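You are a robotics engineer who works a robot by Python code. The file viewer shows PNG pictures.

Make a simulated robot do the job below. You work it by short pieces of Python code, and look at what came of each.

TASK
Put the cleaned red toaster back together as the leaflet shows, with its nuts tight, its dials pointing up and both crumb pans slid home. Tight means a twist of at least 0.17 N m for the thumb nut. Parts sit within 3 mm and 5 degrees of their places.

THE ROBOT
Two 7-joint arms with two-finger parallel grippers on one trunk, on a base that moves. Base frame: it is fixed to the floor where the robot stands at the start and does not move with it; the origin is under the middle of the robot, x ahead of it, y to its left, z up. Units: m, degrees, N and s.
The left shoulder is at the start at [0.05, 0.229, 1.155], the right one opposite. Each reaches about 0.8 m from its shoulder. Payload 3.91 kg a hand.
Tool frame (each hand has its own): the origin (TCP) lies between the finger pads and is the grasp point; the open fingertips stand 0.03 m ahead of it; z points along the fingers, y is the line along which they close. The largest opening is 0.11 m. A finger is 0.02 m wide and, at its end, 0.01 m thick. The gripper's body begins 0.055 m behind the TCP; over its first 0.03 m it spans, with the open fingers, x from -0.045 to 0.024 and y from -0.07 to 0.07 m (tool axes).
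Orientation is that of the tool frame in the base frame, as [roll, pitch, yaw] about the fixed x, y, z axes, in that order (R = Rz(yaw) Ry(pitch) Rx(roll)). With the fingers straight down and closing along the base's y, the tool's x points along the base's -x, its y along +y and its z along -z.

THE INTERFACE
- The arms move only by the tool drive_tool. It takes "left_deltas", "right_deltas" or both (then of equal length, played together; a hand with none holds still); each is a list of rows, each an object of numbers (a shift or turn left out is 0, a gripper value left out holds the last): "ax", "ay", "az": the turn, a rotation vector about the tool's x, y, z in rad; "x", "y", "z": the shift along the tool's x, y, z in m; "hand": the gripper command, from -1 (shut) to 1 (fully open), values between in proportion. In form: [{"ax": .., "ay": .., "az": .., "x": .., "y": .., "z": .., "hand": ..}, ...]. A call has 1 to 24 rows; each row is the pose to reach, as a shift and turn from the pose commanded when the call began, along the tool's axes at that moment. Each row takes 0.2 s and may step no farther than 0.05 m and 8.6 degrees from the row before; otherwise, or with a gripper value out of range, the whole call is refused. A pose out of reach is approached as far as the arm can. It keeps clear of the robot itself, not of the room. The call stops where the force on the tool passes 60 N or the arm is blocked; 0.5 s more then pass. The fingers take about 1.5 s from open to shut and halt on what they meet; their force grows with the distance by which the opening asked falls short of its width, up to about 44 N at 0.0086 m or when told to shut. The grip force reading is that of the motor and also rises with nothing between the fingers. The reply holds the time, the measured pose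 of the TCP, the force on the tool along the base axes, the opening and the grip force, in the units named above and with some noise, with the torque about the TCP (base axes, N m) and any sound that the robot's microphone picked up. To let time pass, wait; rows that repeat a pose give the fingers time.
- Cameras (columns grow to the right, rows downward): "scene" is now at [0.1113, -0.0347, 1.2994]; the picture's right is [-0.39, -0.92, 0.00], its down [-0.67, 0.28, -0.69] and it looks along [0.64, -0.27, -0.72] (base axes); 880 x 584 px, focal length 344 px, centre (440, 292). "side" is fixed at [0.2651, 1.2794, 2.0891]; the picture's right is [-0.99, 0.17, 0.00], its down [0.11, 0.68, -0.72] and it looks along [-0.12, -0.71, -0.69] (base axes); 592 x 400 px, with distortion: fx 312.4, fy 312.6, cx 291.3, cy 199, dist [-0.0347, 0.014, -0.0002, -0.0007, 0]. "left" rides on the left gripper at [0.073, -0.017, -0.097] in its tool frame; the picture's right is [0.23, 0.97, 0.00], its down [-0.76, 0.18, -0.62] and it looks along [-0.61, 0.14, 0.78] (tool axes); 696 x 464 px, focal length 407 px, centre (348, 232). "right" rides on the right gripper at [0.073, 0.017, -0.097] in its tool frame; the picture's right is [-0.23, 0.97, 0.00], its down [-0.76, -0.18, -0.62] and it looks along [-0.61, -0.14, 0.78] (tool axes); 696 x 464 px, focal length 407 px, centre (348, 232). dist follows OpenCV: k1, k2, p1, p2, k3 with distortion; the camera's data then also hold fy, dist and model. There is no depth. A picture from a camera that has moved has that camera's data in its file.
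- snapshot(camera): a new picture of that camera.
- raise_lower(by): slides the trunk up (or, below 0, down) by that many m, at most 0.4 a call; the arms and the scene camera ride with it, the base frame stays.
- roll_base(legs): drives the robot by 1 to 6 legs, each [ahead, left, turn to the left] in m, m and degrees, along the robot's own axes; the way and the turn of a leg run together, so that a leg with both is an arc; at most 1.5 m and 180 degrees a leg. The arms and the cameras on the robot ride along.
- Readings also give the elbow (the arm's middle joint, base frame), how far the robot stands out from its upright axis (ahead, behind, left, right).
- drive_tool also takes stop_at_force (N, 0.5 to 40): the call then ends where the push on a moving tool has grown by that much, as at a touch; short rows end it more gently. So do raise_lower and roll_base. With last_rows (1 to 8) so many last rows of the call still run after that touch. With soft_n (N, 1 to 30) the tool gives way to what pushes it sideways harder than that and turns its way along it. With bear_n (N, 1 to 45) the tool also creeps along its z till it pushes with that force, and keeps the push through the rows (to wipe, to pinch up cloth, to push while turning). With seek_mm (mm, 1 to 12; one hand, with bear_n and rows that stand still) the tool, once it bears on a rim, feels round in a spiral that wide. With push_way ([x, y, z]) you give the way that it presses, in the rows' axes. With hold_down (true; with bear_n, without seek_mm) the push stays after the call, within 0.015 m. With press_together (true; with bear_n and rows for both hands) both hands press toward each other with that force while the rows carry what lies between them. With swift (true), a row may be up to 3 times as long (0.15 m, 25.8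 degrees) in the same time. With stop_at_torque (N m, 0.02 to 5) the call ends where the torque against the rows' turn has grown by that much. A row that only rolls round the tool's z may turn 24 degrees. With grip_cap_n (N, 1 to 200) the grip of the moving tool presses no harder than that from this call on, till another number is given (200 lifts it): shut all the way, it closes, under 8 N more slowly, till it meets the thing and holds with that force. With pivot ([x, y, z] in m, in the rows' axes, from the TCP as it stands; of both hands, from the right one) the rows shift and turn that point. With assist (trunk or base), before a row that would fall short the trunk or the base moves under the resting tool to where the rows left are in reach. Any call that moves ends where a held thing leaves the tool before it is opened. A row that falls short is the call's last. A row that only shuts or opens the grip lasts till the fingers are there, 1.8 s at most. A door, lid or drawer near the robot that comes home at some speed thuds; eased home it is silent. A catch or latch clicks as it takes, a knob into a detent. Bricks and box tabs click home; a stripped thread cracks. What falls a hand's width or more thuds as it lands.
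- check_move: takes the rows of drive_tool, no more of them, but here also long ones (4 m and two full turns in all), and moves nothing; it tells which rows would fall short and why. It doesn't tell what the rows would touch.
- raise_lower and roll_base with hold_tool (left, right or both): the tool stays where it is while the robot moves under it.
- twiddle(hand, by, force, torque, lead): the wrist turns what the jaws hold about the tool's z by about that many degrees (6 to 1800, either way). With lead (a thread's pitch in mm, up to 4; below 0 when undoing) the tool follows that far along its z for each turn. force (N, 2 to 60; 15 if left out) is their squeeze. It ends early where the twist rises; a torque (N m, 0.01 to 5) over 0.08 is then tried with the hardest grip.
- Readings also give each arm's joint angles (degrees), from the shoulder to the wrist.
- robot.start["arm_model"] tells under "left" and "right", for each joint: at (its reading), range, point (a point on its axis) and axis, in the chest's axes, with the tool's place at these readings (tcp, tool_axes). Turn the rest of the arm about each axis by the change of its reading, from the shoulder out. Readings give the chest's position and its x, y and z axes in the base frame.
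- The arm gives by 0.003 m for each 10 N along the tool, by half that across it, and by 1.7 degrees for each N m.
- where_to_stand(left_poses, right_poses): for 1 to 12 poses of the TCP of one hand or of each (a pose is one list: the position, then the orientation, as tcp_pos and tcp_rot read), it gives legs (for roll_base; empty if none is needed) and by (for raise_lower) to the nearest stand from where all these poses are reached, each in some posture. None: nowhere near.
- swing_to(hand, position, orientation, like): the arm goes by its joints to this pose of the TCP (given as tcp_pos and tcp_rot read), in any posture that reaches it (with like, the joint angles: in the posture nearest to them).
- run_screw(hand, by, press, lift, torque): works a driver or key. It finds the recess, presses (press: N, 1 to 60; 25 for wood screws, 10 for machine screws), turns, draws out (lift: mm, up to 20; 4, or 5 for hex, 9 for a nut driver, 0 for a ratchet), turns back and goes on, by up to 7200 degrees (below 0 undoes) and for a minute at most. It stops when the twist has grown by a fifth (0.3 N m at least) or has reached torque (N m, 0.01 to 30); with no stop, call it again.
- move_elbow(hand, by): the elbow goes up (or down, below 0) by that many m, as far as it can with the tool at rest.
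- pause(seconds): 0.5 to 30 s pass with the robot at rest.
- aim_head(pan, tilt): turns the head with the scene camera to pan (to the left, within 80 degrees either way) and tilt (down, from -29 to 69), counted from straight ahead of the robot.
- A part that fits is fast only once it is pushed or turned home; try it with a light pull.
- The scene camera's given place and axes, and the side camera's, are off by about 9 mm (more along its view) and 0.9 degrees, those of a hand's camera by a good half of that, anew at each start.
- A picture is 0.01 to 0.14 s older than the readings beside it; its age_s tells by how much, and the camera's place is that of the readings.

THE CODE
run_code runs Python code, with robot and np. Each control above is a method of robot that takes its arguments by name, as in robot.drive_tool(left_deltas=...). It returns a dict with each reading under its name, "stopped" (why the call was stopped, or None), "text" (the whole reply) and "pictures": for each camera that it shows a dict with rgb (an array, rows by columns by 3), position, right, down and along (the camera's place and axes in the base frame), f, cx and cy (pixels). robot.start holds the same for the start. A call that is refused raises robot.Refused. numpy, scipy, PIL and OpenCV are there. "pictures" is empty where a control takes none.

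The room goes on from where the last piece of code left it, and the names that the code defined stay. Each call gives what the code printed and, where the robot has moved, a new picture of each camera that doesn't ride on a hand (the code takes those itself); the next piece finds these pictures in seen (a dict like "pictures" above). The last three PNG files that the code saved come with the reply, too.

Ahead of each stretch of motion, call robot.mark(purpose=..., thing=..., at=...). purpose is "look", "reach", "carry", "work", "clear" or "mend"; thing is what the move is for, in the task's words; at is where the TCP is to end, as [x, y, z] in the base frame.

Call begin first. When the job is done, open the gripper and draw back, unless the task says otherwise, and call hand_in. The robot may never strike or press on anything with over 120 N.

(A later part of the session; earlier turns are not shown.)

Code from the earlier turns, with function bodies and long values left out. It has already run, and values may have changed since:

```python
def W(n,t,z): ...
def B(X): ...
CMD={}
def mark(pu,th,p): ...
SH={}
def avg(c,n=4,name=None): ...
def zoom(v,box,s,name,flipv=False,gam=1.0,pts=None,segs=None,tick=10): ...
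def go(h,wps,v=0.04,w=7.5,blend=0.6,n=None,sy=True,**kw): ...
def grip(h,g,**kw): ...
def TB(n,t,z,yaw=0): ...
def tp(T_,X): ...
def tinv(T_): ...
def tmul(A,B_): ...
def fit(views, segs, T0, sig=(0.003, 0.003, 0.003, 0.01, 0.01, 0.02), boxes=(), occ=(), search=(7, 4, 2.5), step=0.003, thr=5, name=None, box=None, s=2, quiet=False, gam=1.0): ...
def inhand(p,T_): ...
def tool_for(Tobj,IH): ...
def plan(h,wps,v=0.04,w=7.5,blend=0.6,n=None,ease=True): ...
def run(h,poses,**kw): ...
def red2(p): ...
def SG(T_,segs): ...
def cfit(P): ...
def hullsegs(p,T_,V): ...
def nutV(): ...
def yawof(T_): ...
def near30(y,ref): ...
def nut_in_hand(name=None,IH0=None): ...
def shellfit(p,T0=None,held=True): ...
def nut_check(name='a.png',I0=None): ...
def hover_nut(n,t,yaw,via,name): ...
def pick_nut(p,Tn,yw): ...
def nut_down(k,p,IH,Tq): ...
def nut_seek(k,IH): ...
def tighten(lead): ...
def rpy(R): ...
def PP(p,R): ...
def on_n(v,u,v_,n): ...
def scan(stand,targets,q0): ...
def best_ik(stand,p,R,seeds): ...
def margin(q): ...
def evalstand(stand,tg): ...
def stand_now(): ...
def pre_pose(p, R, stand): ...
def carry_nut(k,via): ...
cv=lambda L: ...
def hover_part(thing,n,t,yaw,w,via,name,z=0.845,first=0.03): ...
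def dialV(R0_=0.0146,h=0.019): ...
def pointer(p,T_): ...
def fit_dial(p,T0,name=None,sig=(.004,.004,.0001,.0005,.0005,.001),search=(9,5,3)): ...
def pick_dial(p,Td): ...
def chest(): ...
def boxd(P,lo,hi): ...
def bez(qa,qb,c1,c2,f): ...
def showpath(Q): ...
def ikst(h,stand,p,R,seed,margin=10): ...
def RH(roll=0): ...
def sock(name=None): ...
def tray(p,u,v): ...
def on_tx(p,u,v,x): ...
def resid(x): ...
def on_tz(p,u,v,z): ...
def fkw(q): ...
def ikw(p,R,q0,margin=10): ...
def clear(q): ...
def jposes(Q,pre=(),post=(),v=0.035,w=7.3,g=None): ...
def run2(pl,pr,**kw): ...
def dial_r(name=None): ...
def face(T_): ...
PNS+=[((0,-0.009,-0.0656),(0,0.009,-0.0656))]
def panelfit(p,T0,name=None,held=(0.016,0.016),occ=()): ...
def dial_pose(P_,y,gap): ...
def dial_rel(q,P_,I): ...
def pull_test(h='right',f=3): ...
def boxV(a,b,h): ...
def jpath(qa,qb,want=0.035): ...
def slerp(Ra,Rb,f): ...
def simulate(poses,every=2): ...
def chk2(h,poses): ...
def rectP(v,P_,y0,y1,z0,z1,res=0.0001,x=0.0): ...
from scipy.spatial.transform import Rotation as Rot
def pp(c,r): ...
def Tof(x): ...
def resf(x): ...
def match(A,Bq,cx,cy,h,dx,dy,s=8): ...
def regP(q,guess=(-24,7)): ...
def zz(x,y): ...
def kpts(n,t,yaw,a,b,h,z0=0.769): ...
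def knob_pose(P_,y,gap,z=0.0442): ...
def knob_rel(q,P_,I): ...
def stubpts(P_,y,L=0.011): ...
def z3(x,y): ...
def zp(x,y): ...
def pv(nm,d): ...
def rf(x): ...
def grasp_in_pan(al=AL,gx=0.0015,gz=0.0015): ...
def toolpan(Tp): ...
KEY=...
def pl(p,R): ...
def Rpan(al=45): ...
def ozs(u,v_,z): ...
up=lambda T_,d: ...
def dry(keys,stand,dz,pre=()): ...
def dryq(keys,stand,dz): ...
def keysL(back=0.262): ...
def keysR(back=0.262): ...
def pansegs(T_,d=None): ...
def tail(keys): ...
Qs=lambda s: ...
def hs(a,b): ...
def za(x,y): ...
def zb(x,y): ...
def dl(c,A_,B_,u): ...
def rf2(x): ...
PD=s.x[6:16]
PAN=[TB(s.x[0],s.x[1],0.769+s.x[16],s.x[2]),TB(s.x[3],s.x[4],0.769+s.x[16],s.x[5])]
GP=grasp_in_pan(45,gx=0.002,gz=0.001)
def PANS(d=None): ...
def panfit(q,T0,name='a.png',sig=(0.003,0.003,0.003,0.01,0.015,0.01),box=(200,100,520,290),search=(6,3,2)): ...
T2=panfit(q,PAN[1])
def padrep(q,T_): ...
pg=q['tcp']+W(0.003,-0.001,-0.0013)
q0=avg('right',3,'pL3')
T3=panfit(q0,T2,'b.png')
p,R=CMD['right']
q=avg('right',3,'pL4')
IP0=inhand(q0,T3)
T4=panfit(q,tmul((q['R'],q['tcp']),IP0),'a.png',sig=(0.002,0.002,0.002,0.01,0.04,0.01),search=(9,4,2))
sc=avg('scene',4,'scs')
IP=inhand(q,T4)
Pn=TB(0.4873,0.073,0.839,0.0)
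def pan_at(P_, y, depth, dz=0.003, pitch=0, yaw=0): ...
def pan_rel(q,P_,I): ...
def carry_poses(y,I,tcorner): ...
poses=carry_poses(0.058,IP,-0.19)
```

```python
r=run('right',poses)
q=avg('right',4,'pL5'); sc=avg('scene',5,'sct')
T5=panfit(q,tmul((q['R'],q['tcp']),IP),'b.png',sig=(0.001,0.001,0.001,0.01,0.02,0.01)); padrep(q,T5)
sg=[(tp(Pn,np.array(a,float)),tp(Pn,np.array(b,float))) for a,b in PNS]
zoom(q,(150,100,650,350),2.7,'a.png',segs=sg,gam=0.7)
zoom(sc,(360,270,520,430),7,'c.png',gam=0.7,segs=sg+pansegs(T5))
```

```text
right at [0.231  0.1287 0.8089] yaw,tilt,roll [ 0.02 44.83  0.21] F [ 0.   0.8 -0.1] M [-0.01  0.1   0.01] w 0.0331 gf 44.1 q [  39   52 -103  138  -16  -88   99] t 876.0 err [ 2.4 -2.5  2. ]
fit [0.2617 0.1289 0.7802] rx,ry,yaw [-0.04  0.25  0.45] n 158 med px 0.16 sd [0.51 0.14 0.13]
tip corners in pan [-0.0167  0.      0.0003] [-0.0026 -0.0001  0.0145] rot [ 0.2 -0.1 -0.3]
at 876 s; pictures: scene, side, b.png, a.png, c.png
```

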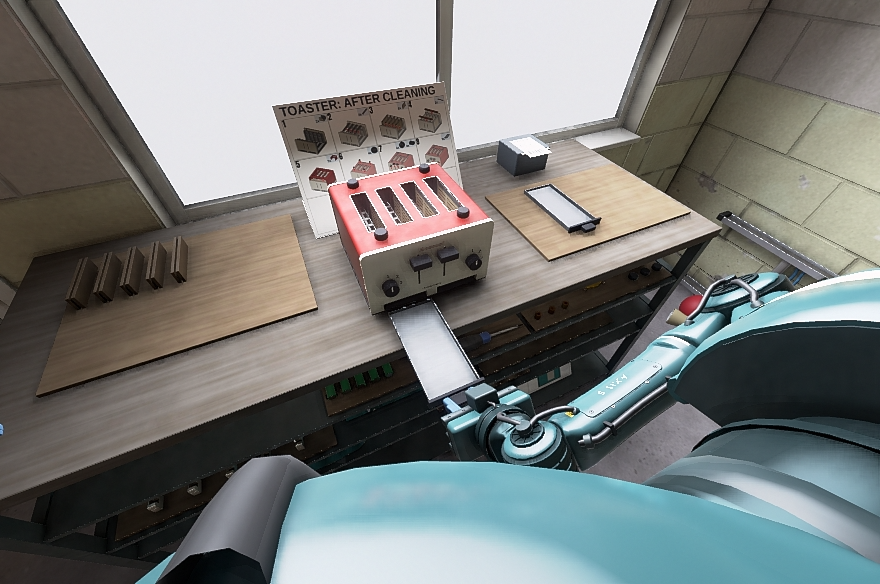

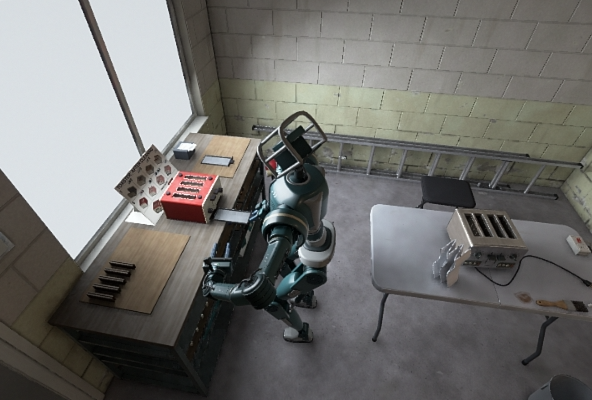

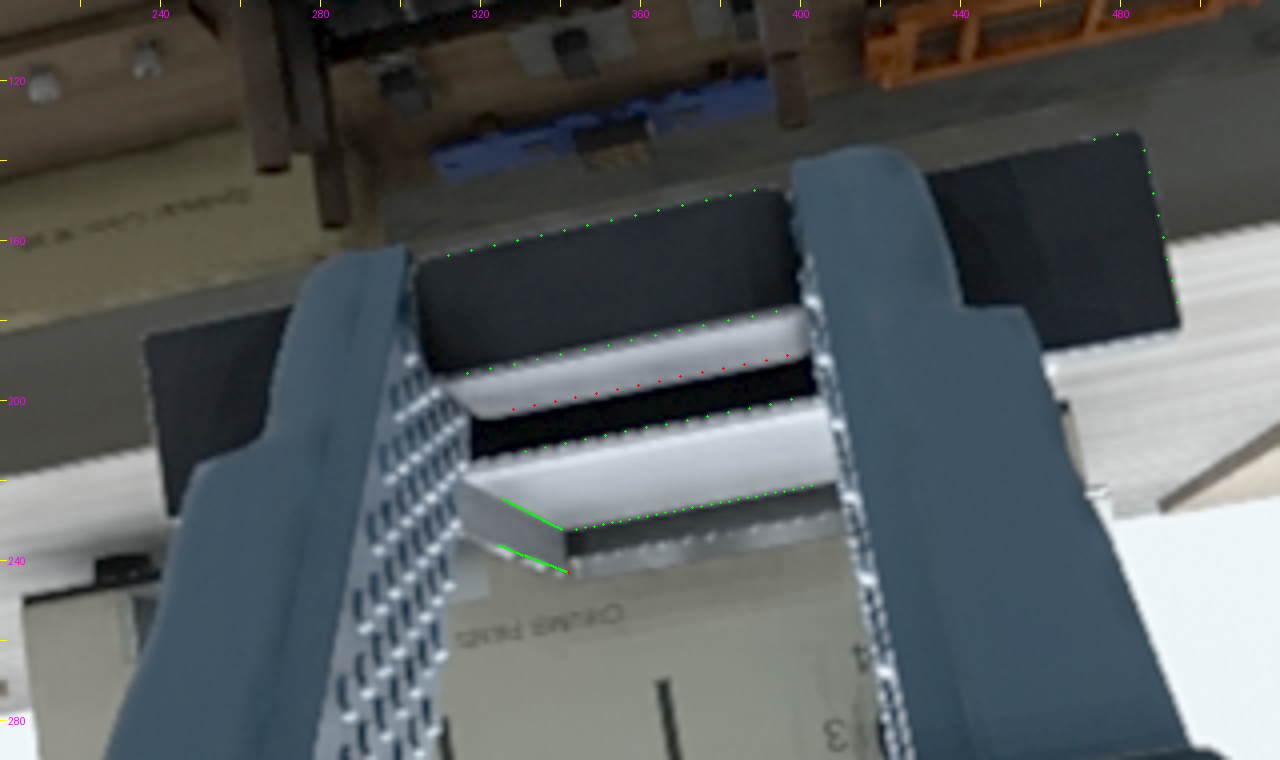

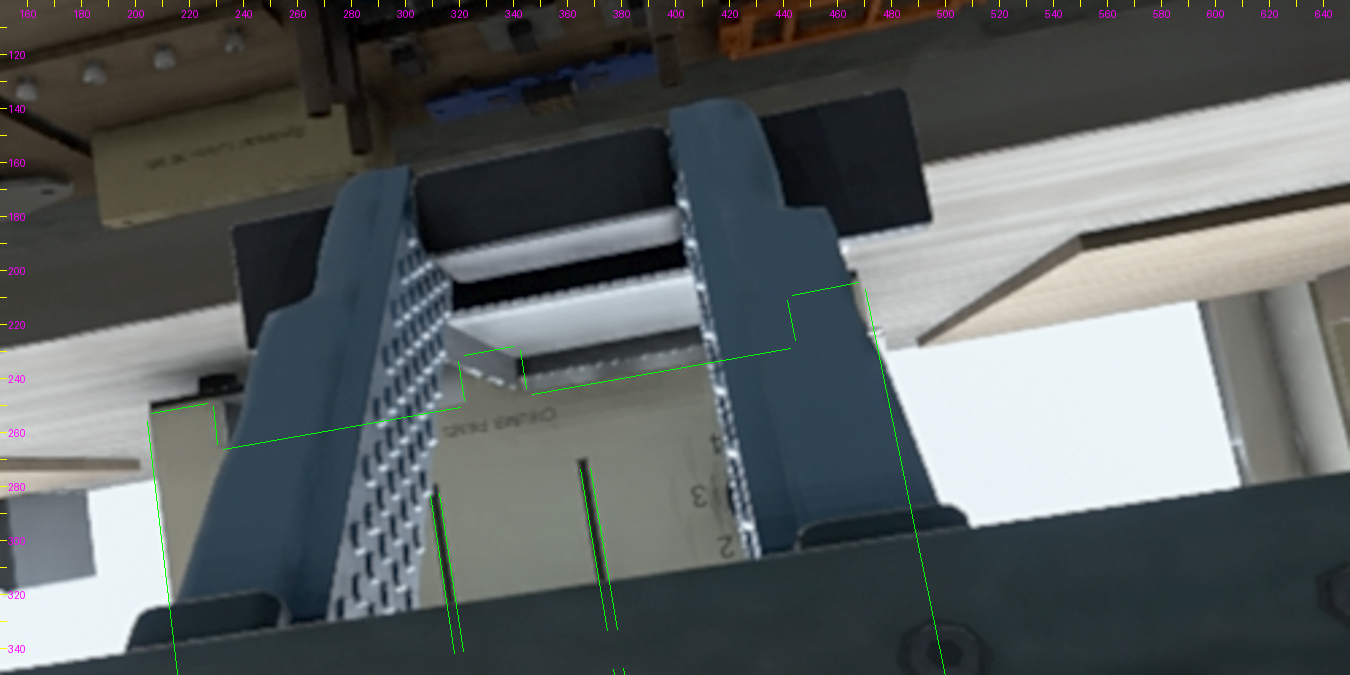

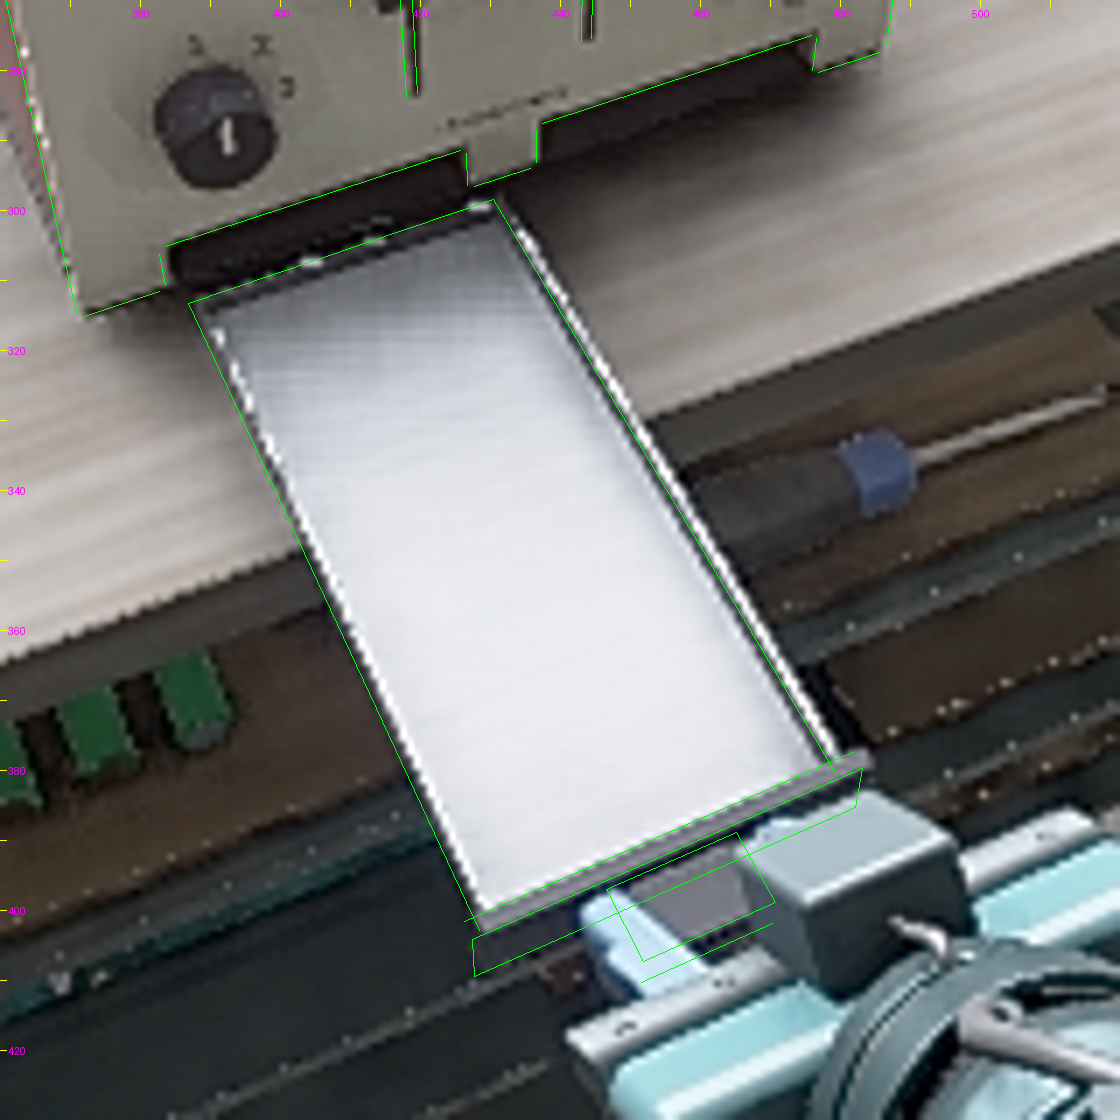

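```python
zoom(q,(295,215,425,300),10,'b.png',gam=1.0)
VS=[((0,-0.131,-0.063),(0,-0.131,0.0)),((0,-0.107,-0.0656),(0,-0.129,-0.0656)),((0,-0.1049,-0.064),(0,-0.1049,-0.05)),((0,-0.0112,-0.057),(0,-0.0112,-0.049)),((0,-0.012,-0.0478),(0,-0.022,-0.0478)),
    ((0,0.0253,-0.019),(0,0.0253,0.015)),((0,0.0287,-0.019),(0,0.0287,0.015)),((0,-0.0253,-0.019),(0,-0.0253,0.015)),((0,0.015,-0.0478),(0,0.07,-0.0478)),((0,0.131,-0.063),(0,0.131,-0.05))]
import types
def fit_noocc(q,segs,T0,**kw):
    v=dict(q); return fit([v],segs,T0,**kw)
P=fit([q],VS,Pn,sig=(0.002,0.003,0.003,0.003,0.004,0.006),step=0.0015,search=(5,3,2),thr=3,name='a.png',box=(190,190,490,340),s=4.5)
IP5=inhand(q,T5); pan_rel(q,P,IP5); pan_rel(q,P,IP)
```

```text
fit [0.4874 0.0724 0.8378] rx,ry,yaw [ 0.01  0.   -0.  ] n 48 med px 0.28 sd [1.99 0.31 0.26]
pan far: depth -0.0214 y 0.0581 over floor 0.0071 | plate: x -0.2257 y 0.0565 over floor 0.0080 rot [-0.05  0.25  0.45]
pan far: depth -0.0217 y 0.0583 over floor 0.0076 | plate: x -0.2260 y 0.0564 over floor 0.0081 rot [0.14 0.16 0.52]
at 876 s; pictures: b.png, a.png
```

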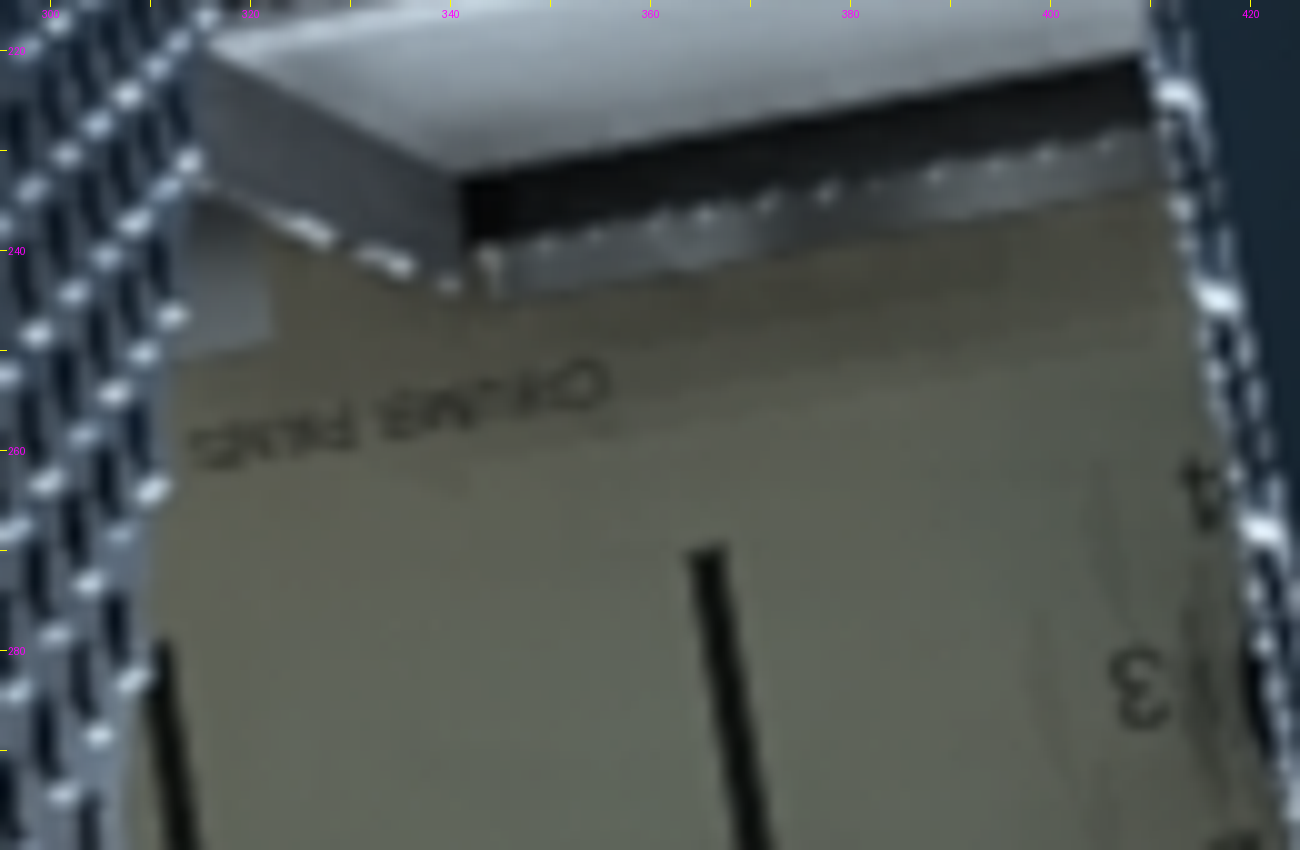

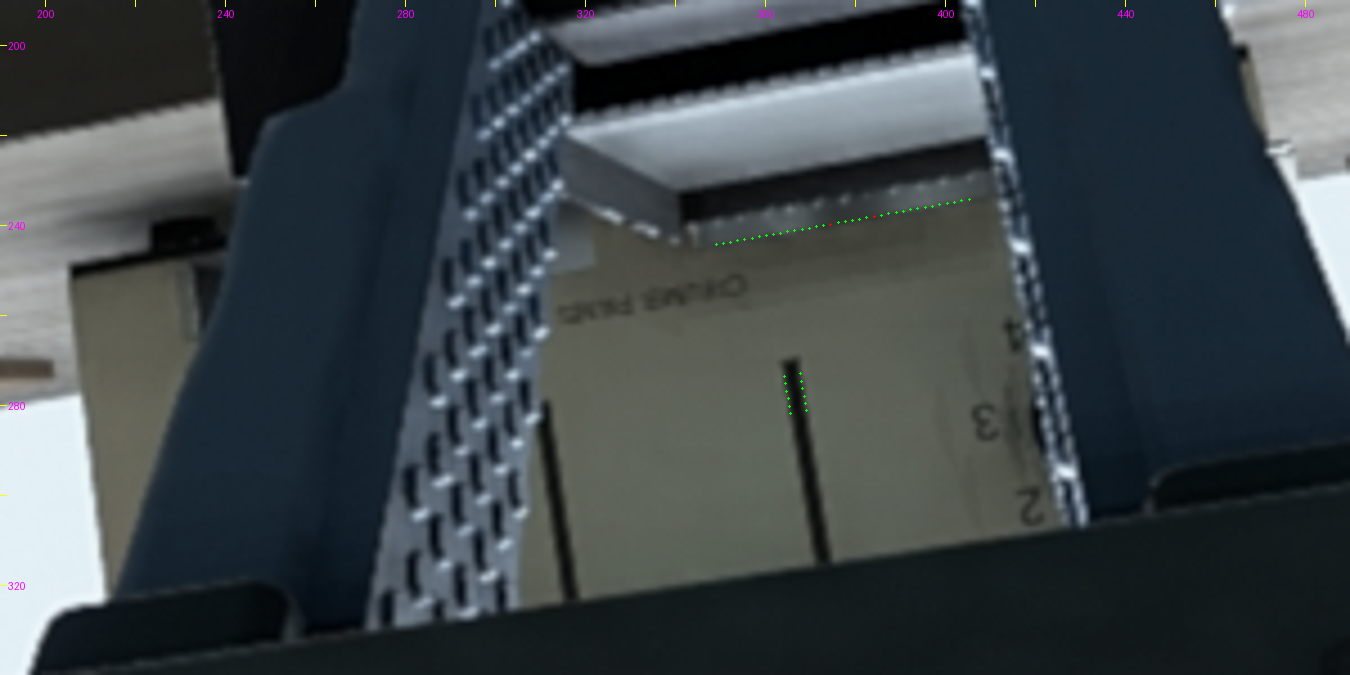

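```python
IP=IP5
CMD['right']=(q['tcp'],q['R'])
tg=tool_for(pan_at(P,0.0582,-0.005,0.003),IP)
r=go('right',[tg],v=0.005,sy=False,stop_at_force=3)
q=avg('right',4,'pL6'); sc=avg('scene',5,'scu')
def both(q,P,I,box=(190,190,490,340)):
    T_=panfit(q,tmul((q['R'],q['tcp']),I),'b.png',sig=(0.0005,0.001,0.001,0.005,0.02,0.01)); I2=inhand(q,T_)
    P2=fit([q],VS,P,sig=(0.001,0.003,0.003,0.003,0.004,0.006),step=0.0015,search=(5,3,2),thr=3,name='a.png',box=box,s=4.5)
    pan_rel(q,P2,I2); return P2,I2
P,I6=both(q,P,IP)
zoom(q,(295,215,425,300),10,'b.png',gam=0.8)
zoom(sc,(370,275,450,335),14,'c.png',gam=0.5)
```

```text
right at [0.2451 0.1314 0.8035] yaw,tilt,roll [-0.79 45.33  0.71] F [ 0.3  0.3 -0.9] M [0.02 0.07 0.02] w 0.0331 gf 44.0 q [  40   51 -101  136  -14  -86   99] t 877.3 err [-2.2  0.7 -0.3]
fit [0.2762 0.1315 0.775 ] rx,ry,yaw [ 0.24 -0.21 -0.03] n 155 med px 0.16 sd [0.39 0.12 0.1 ]
fit [0.4874 0.0728 0.8394] rx,ry,yaw [-0.03 -0.    0.01] n 41 med px 0.32 sd [1.   0.31 0.2 ]
pan far: depth -0.0070 y 0.0586 over floor 0.0019 | plate: x -0.2112 y 0.0588 over floor 0.0012 rot [ 0.27 -0.21 -0.04]
at 877 s; pictures: scene, side, a.png, b.png, c.png
```

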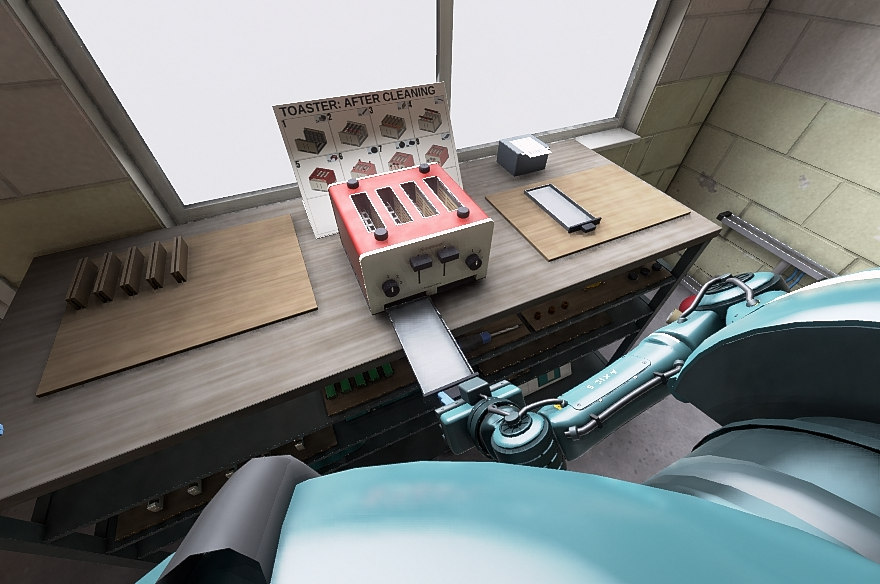

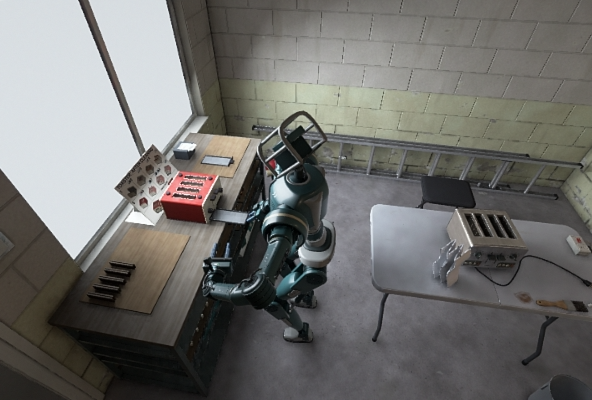

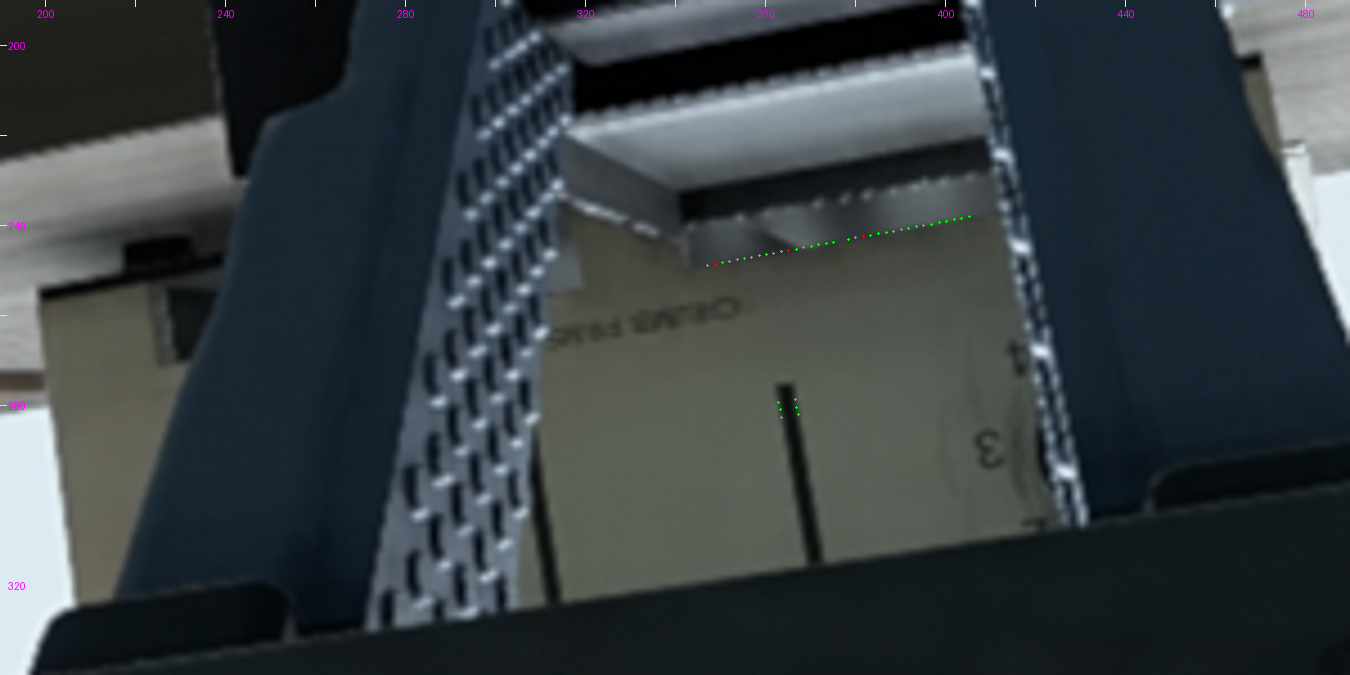

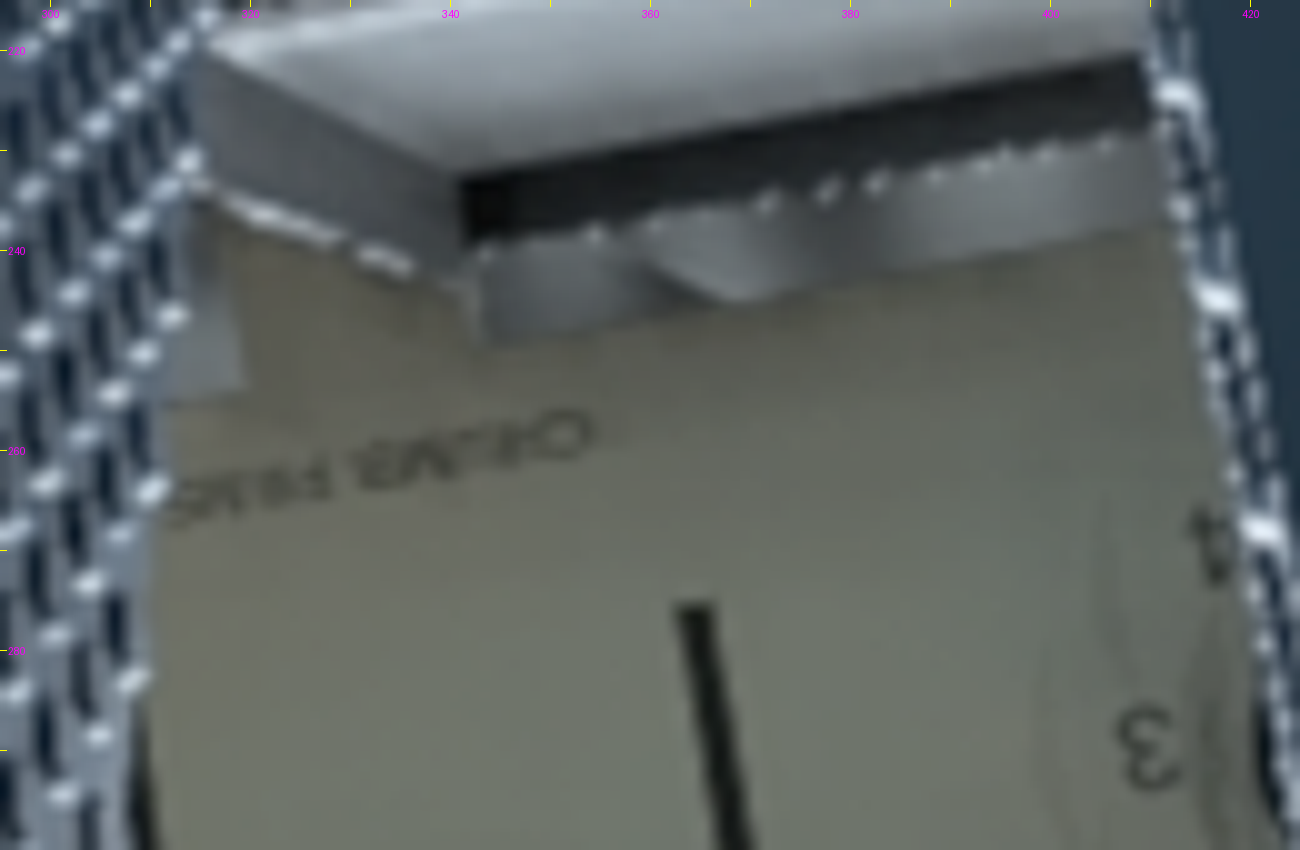

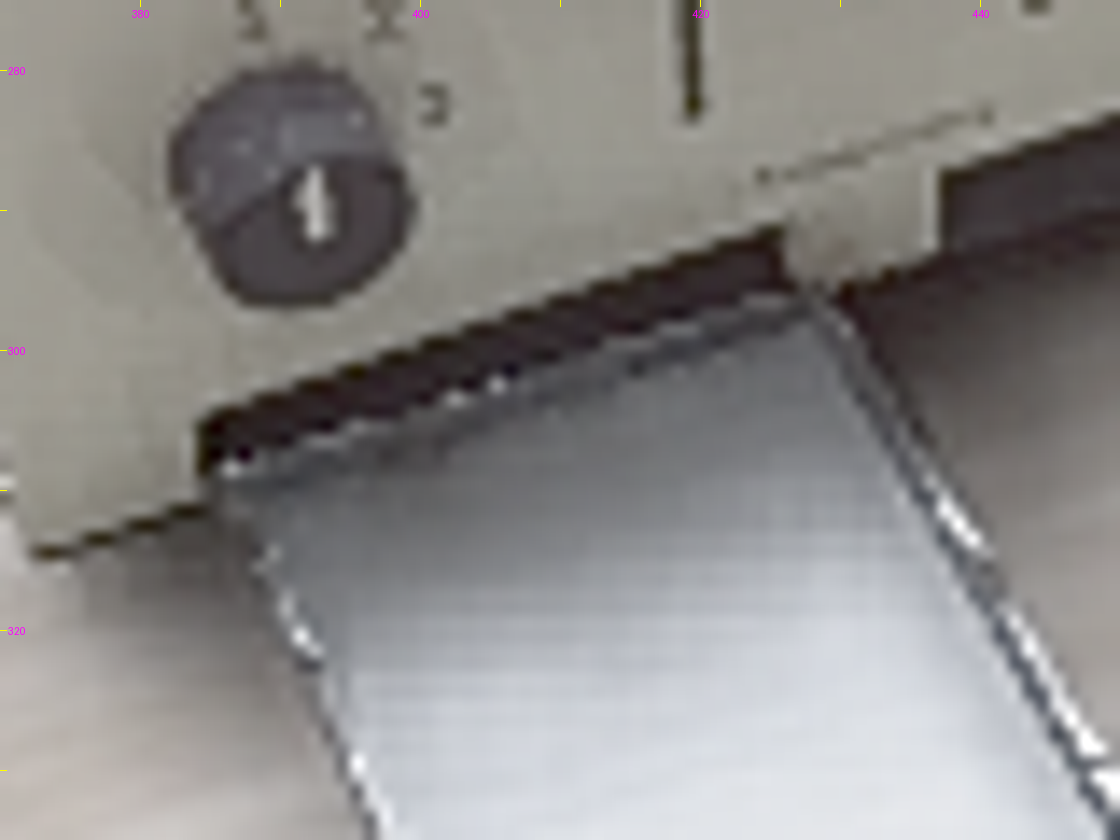

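```python
CMD['right']=(q['tcp'],q['R'])
IP=I6
mark('work','crumb pan',tool_for(pan_at(P,0.058,0.1995,0.0005),IP)[0])
tg=tool_for(pan_at(P,0.0583,0.035,0.0028),IP)
r=go('right',[tg],v=0.005,sy=False,stop_at_force=3.5)
q=avg('right',4,'pL7'); sc=avg('scene',5,'scv')
zoom(q,(190,190,490,340),4.5,'a.png',gam=0.8)
zoom(sc,(370,275,480,395),9,'c.png',gam=0.6)
pan_rel(q,P,IP)
```

```text
right at [0.2867 0.1321 0.8054] yaw,tilt,roll [-0.75 44.75  0.08] F [-0.6  0.2 -0.8] M [0.04 0.14 0.16] w 0.0331 gf 44.2 q [ 45  50 -98 131  -6 -82  97] t 879.5 err [-0.5  1.1  0.1]
pan far: depth 0.0343 y 0.0574 over floor 0.0014 | plate: x -0.1699 y 0.0590 over floor 0.0027 rot [-0.17  0.38 -0.46]
at 880 s; pictures: scene, side, a.png, c.png
```

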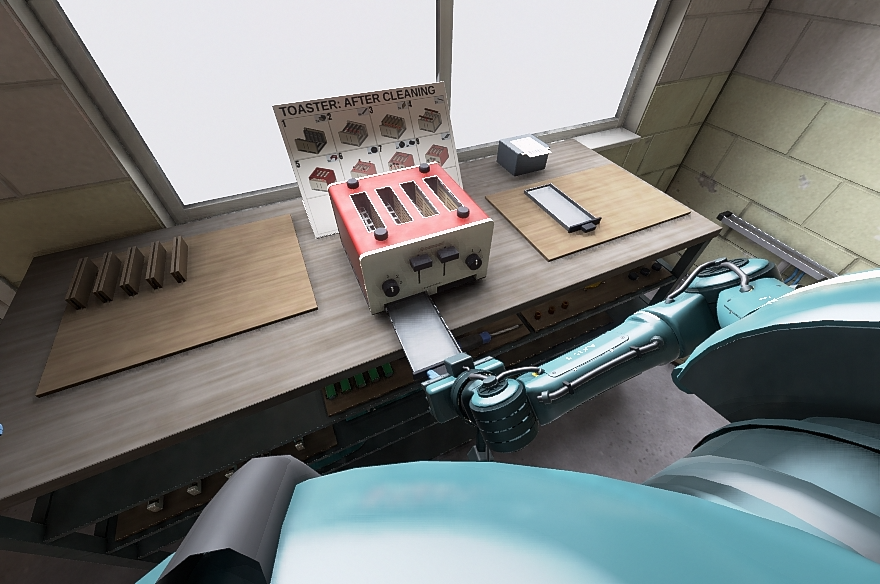

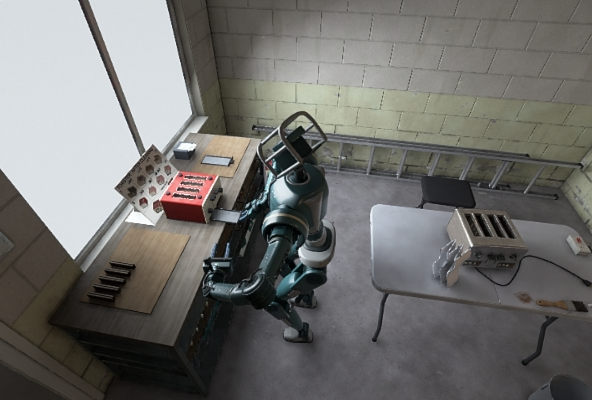

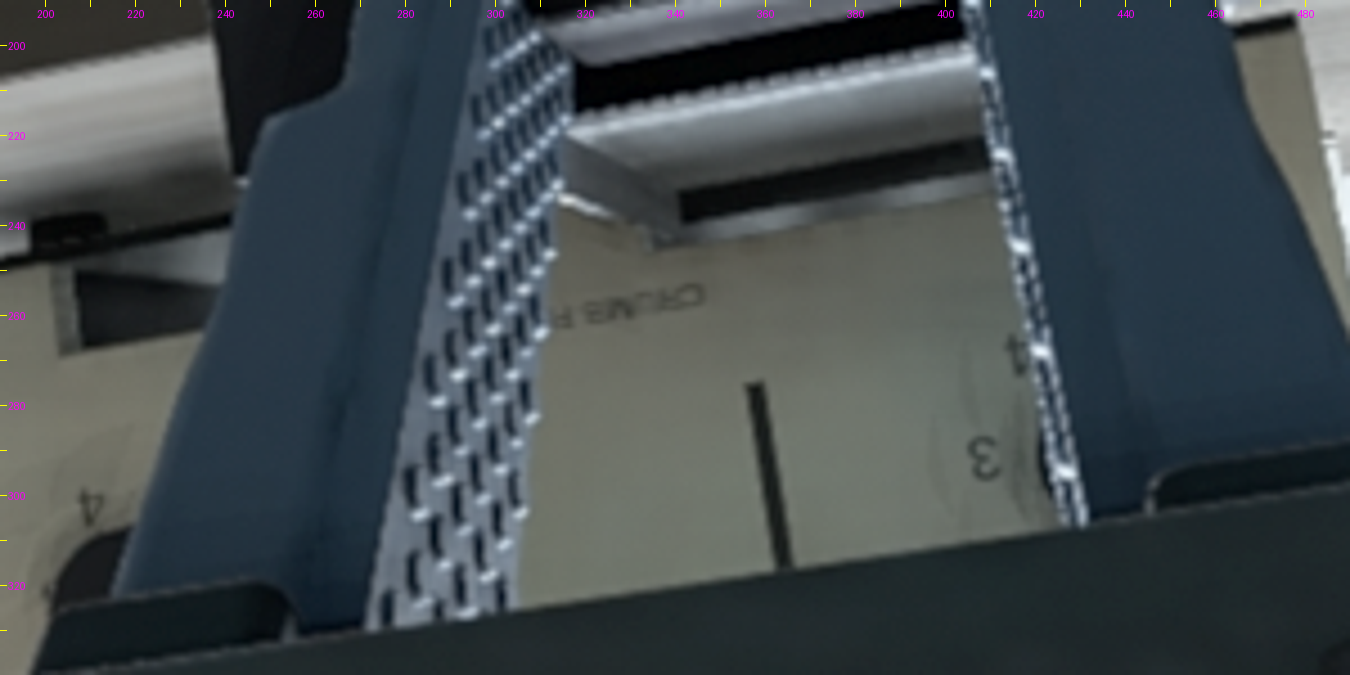

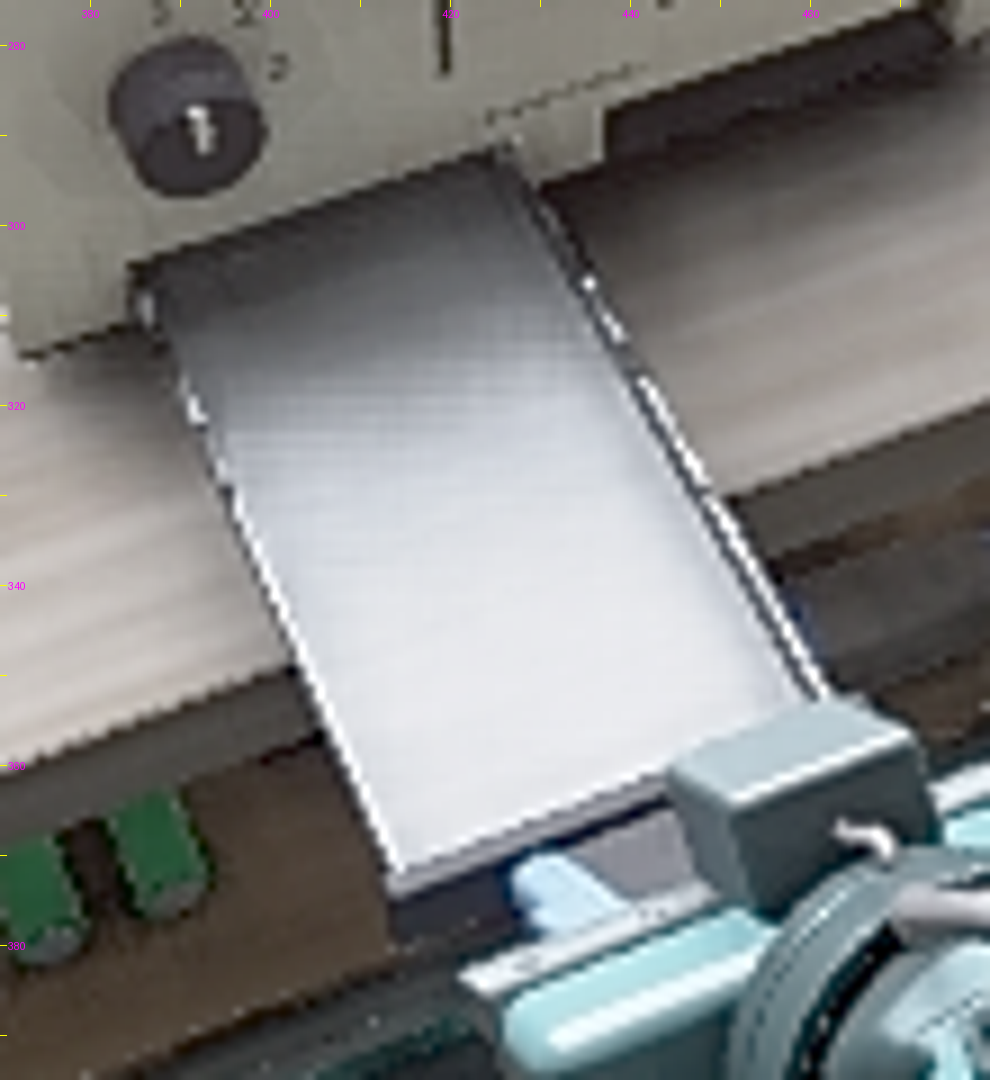

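```python
CMD['right']=(q['tcp'],q['R'])
tg=tool_for(pan_at(P,0.0582,0.188,0.0012),IP)
r=go('right',[tg],v=0.005,sy=False,stop_at_force=6)
q=avg('right',4,'pL8'); sc=avg('scene',5,'scw')
zoom(q,(0,0,696,464),2,'a.png',gam=0.8)
zoom(sc,(350,230,510,380),7,'c.png',gam=0.6)
pan_rel(q,P,IP)
```

```text
right at [0.4423 0.1305 0.8041] yaw,tilt,roll [-0.5  45.54  0.28] F [0.3 0.5 0.1] M [ 0.02  0.09 -0.02] w 0.0331 gf 43.9 q [ 56  43 -91 106  11 -64  86] t 886.6 err [ 2.1 -0.4  0.5]
pan far: depth 0.1903 y 0.0575 over floor 0.0034 | plate: x -0.0139 y 0.0577 over floor 0.0019 rot [-0.03 -0.41 -0.06]
at 887 s; pictures: scene, side, a.png, c.png
```

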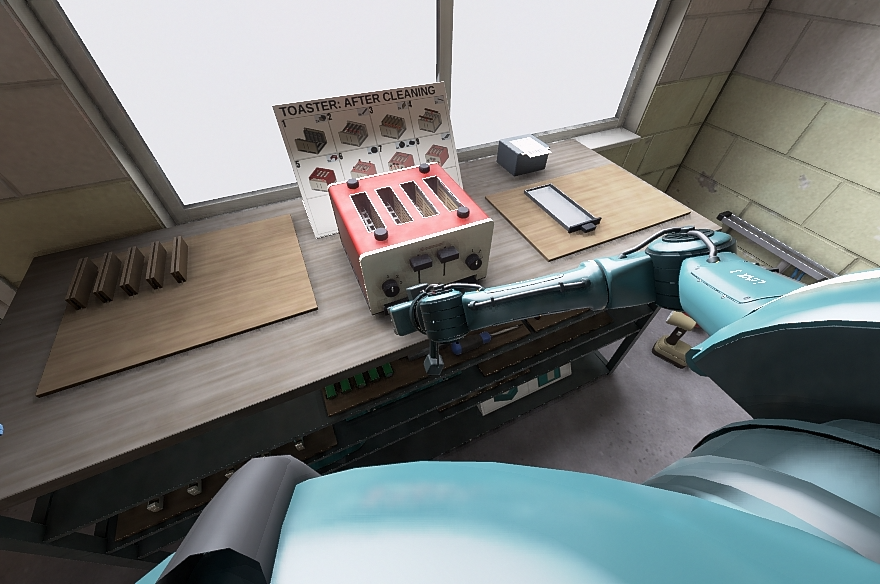

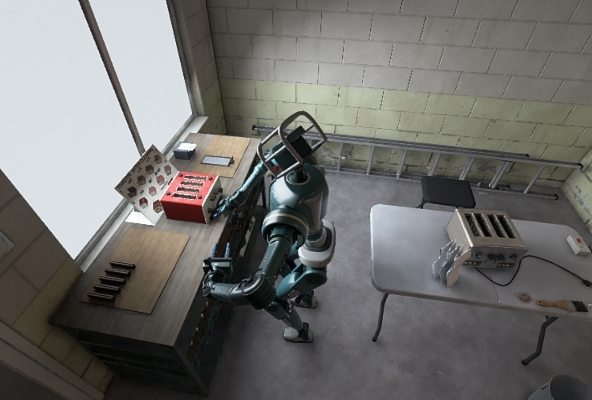

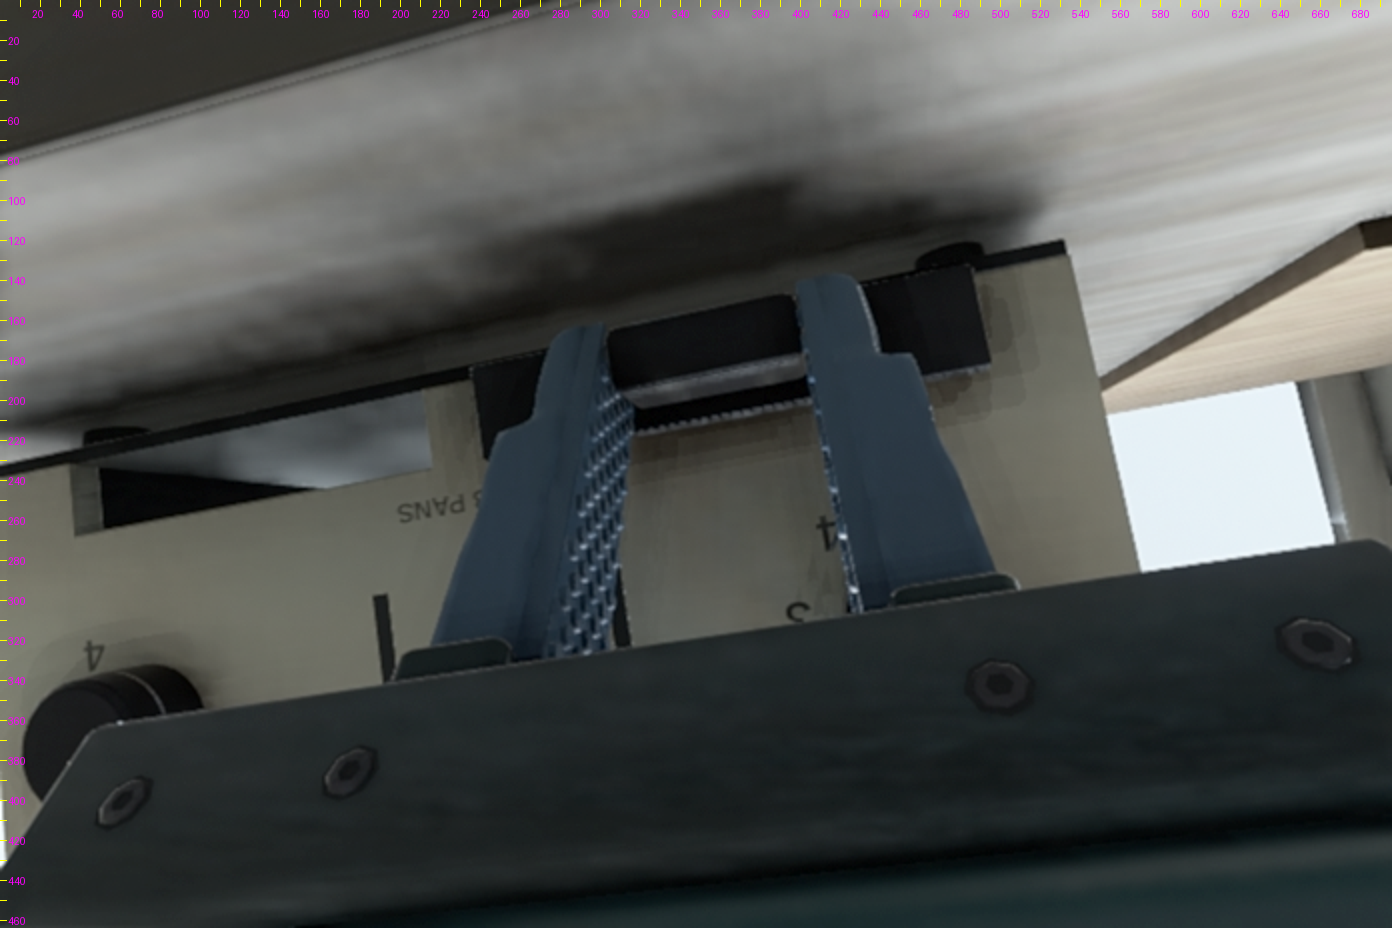

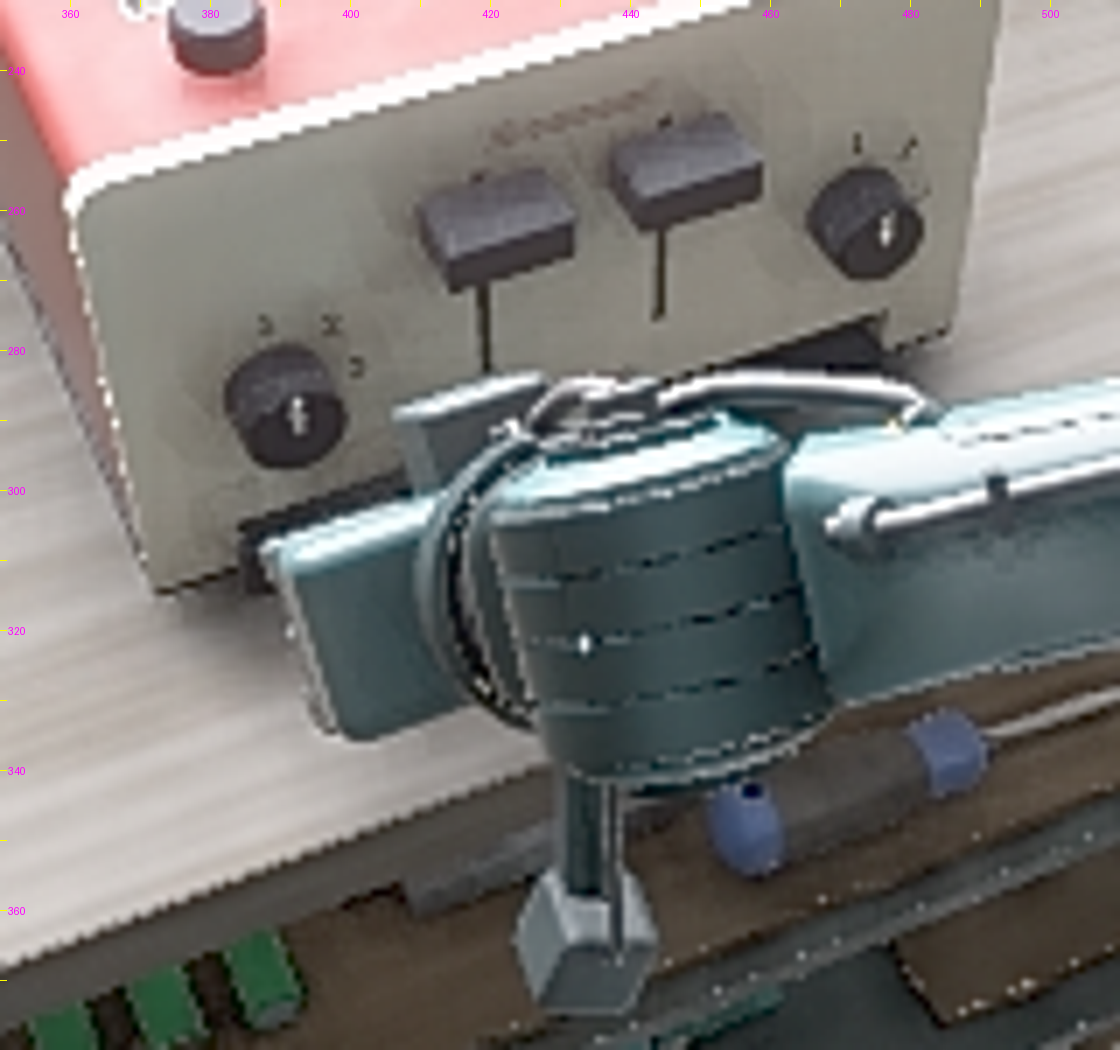

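```python
VS2=[((0,-0.013,-0.0478),(0,-0.103,-0.0478)),((0,-0.107,-0.0656),(0,-0.125,-0.0656)),((0,-0.1049,-0.064),(0,-0.1049,-0.05)),((0,-0.0112,-0.064),(0,-0.0112,-0.05)),((0,0.131,-0.063),(0,0.131,-0.01)),((0,0.112,-0.0656),(0,0.129,-0.0656)),((0,-0.009,-0.0656),(0,0.003,-0.0656)),((0,-0.0287,-0.019),(0,-0.0287,-0.005)),((0,-0.0253,-0.019),(0,-0.0253,-0.005))]
Pq=fit([q],VS2,P,sig=(0.003,0.003,0.003,0.004,0.004,0.008),step=0.002,search=(8,4,2.5),name='a.png',gam=0.8)
L=pan_rel(q,Pq,IP)
```

```text
fit [0.4897 0.0717 0.8385] rx,ry,yaw [-0.03  0.15  0.03] n 92 med px 0.18 sd [0.34 0.34 0.09]
pan far: depth 0.1882 y 0.0586 over floor 0.0048 | plate: x -0.0160 y 0.0588 over floor 0.0028 rot [-0.04 -0.57 -0.07]
at 887 s; pictures: a.png
```

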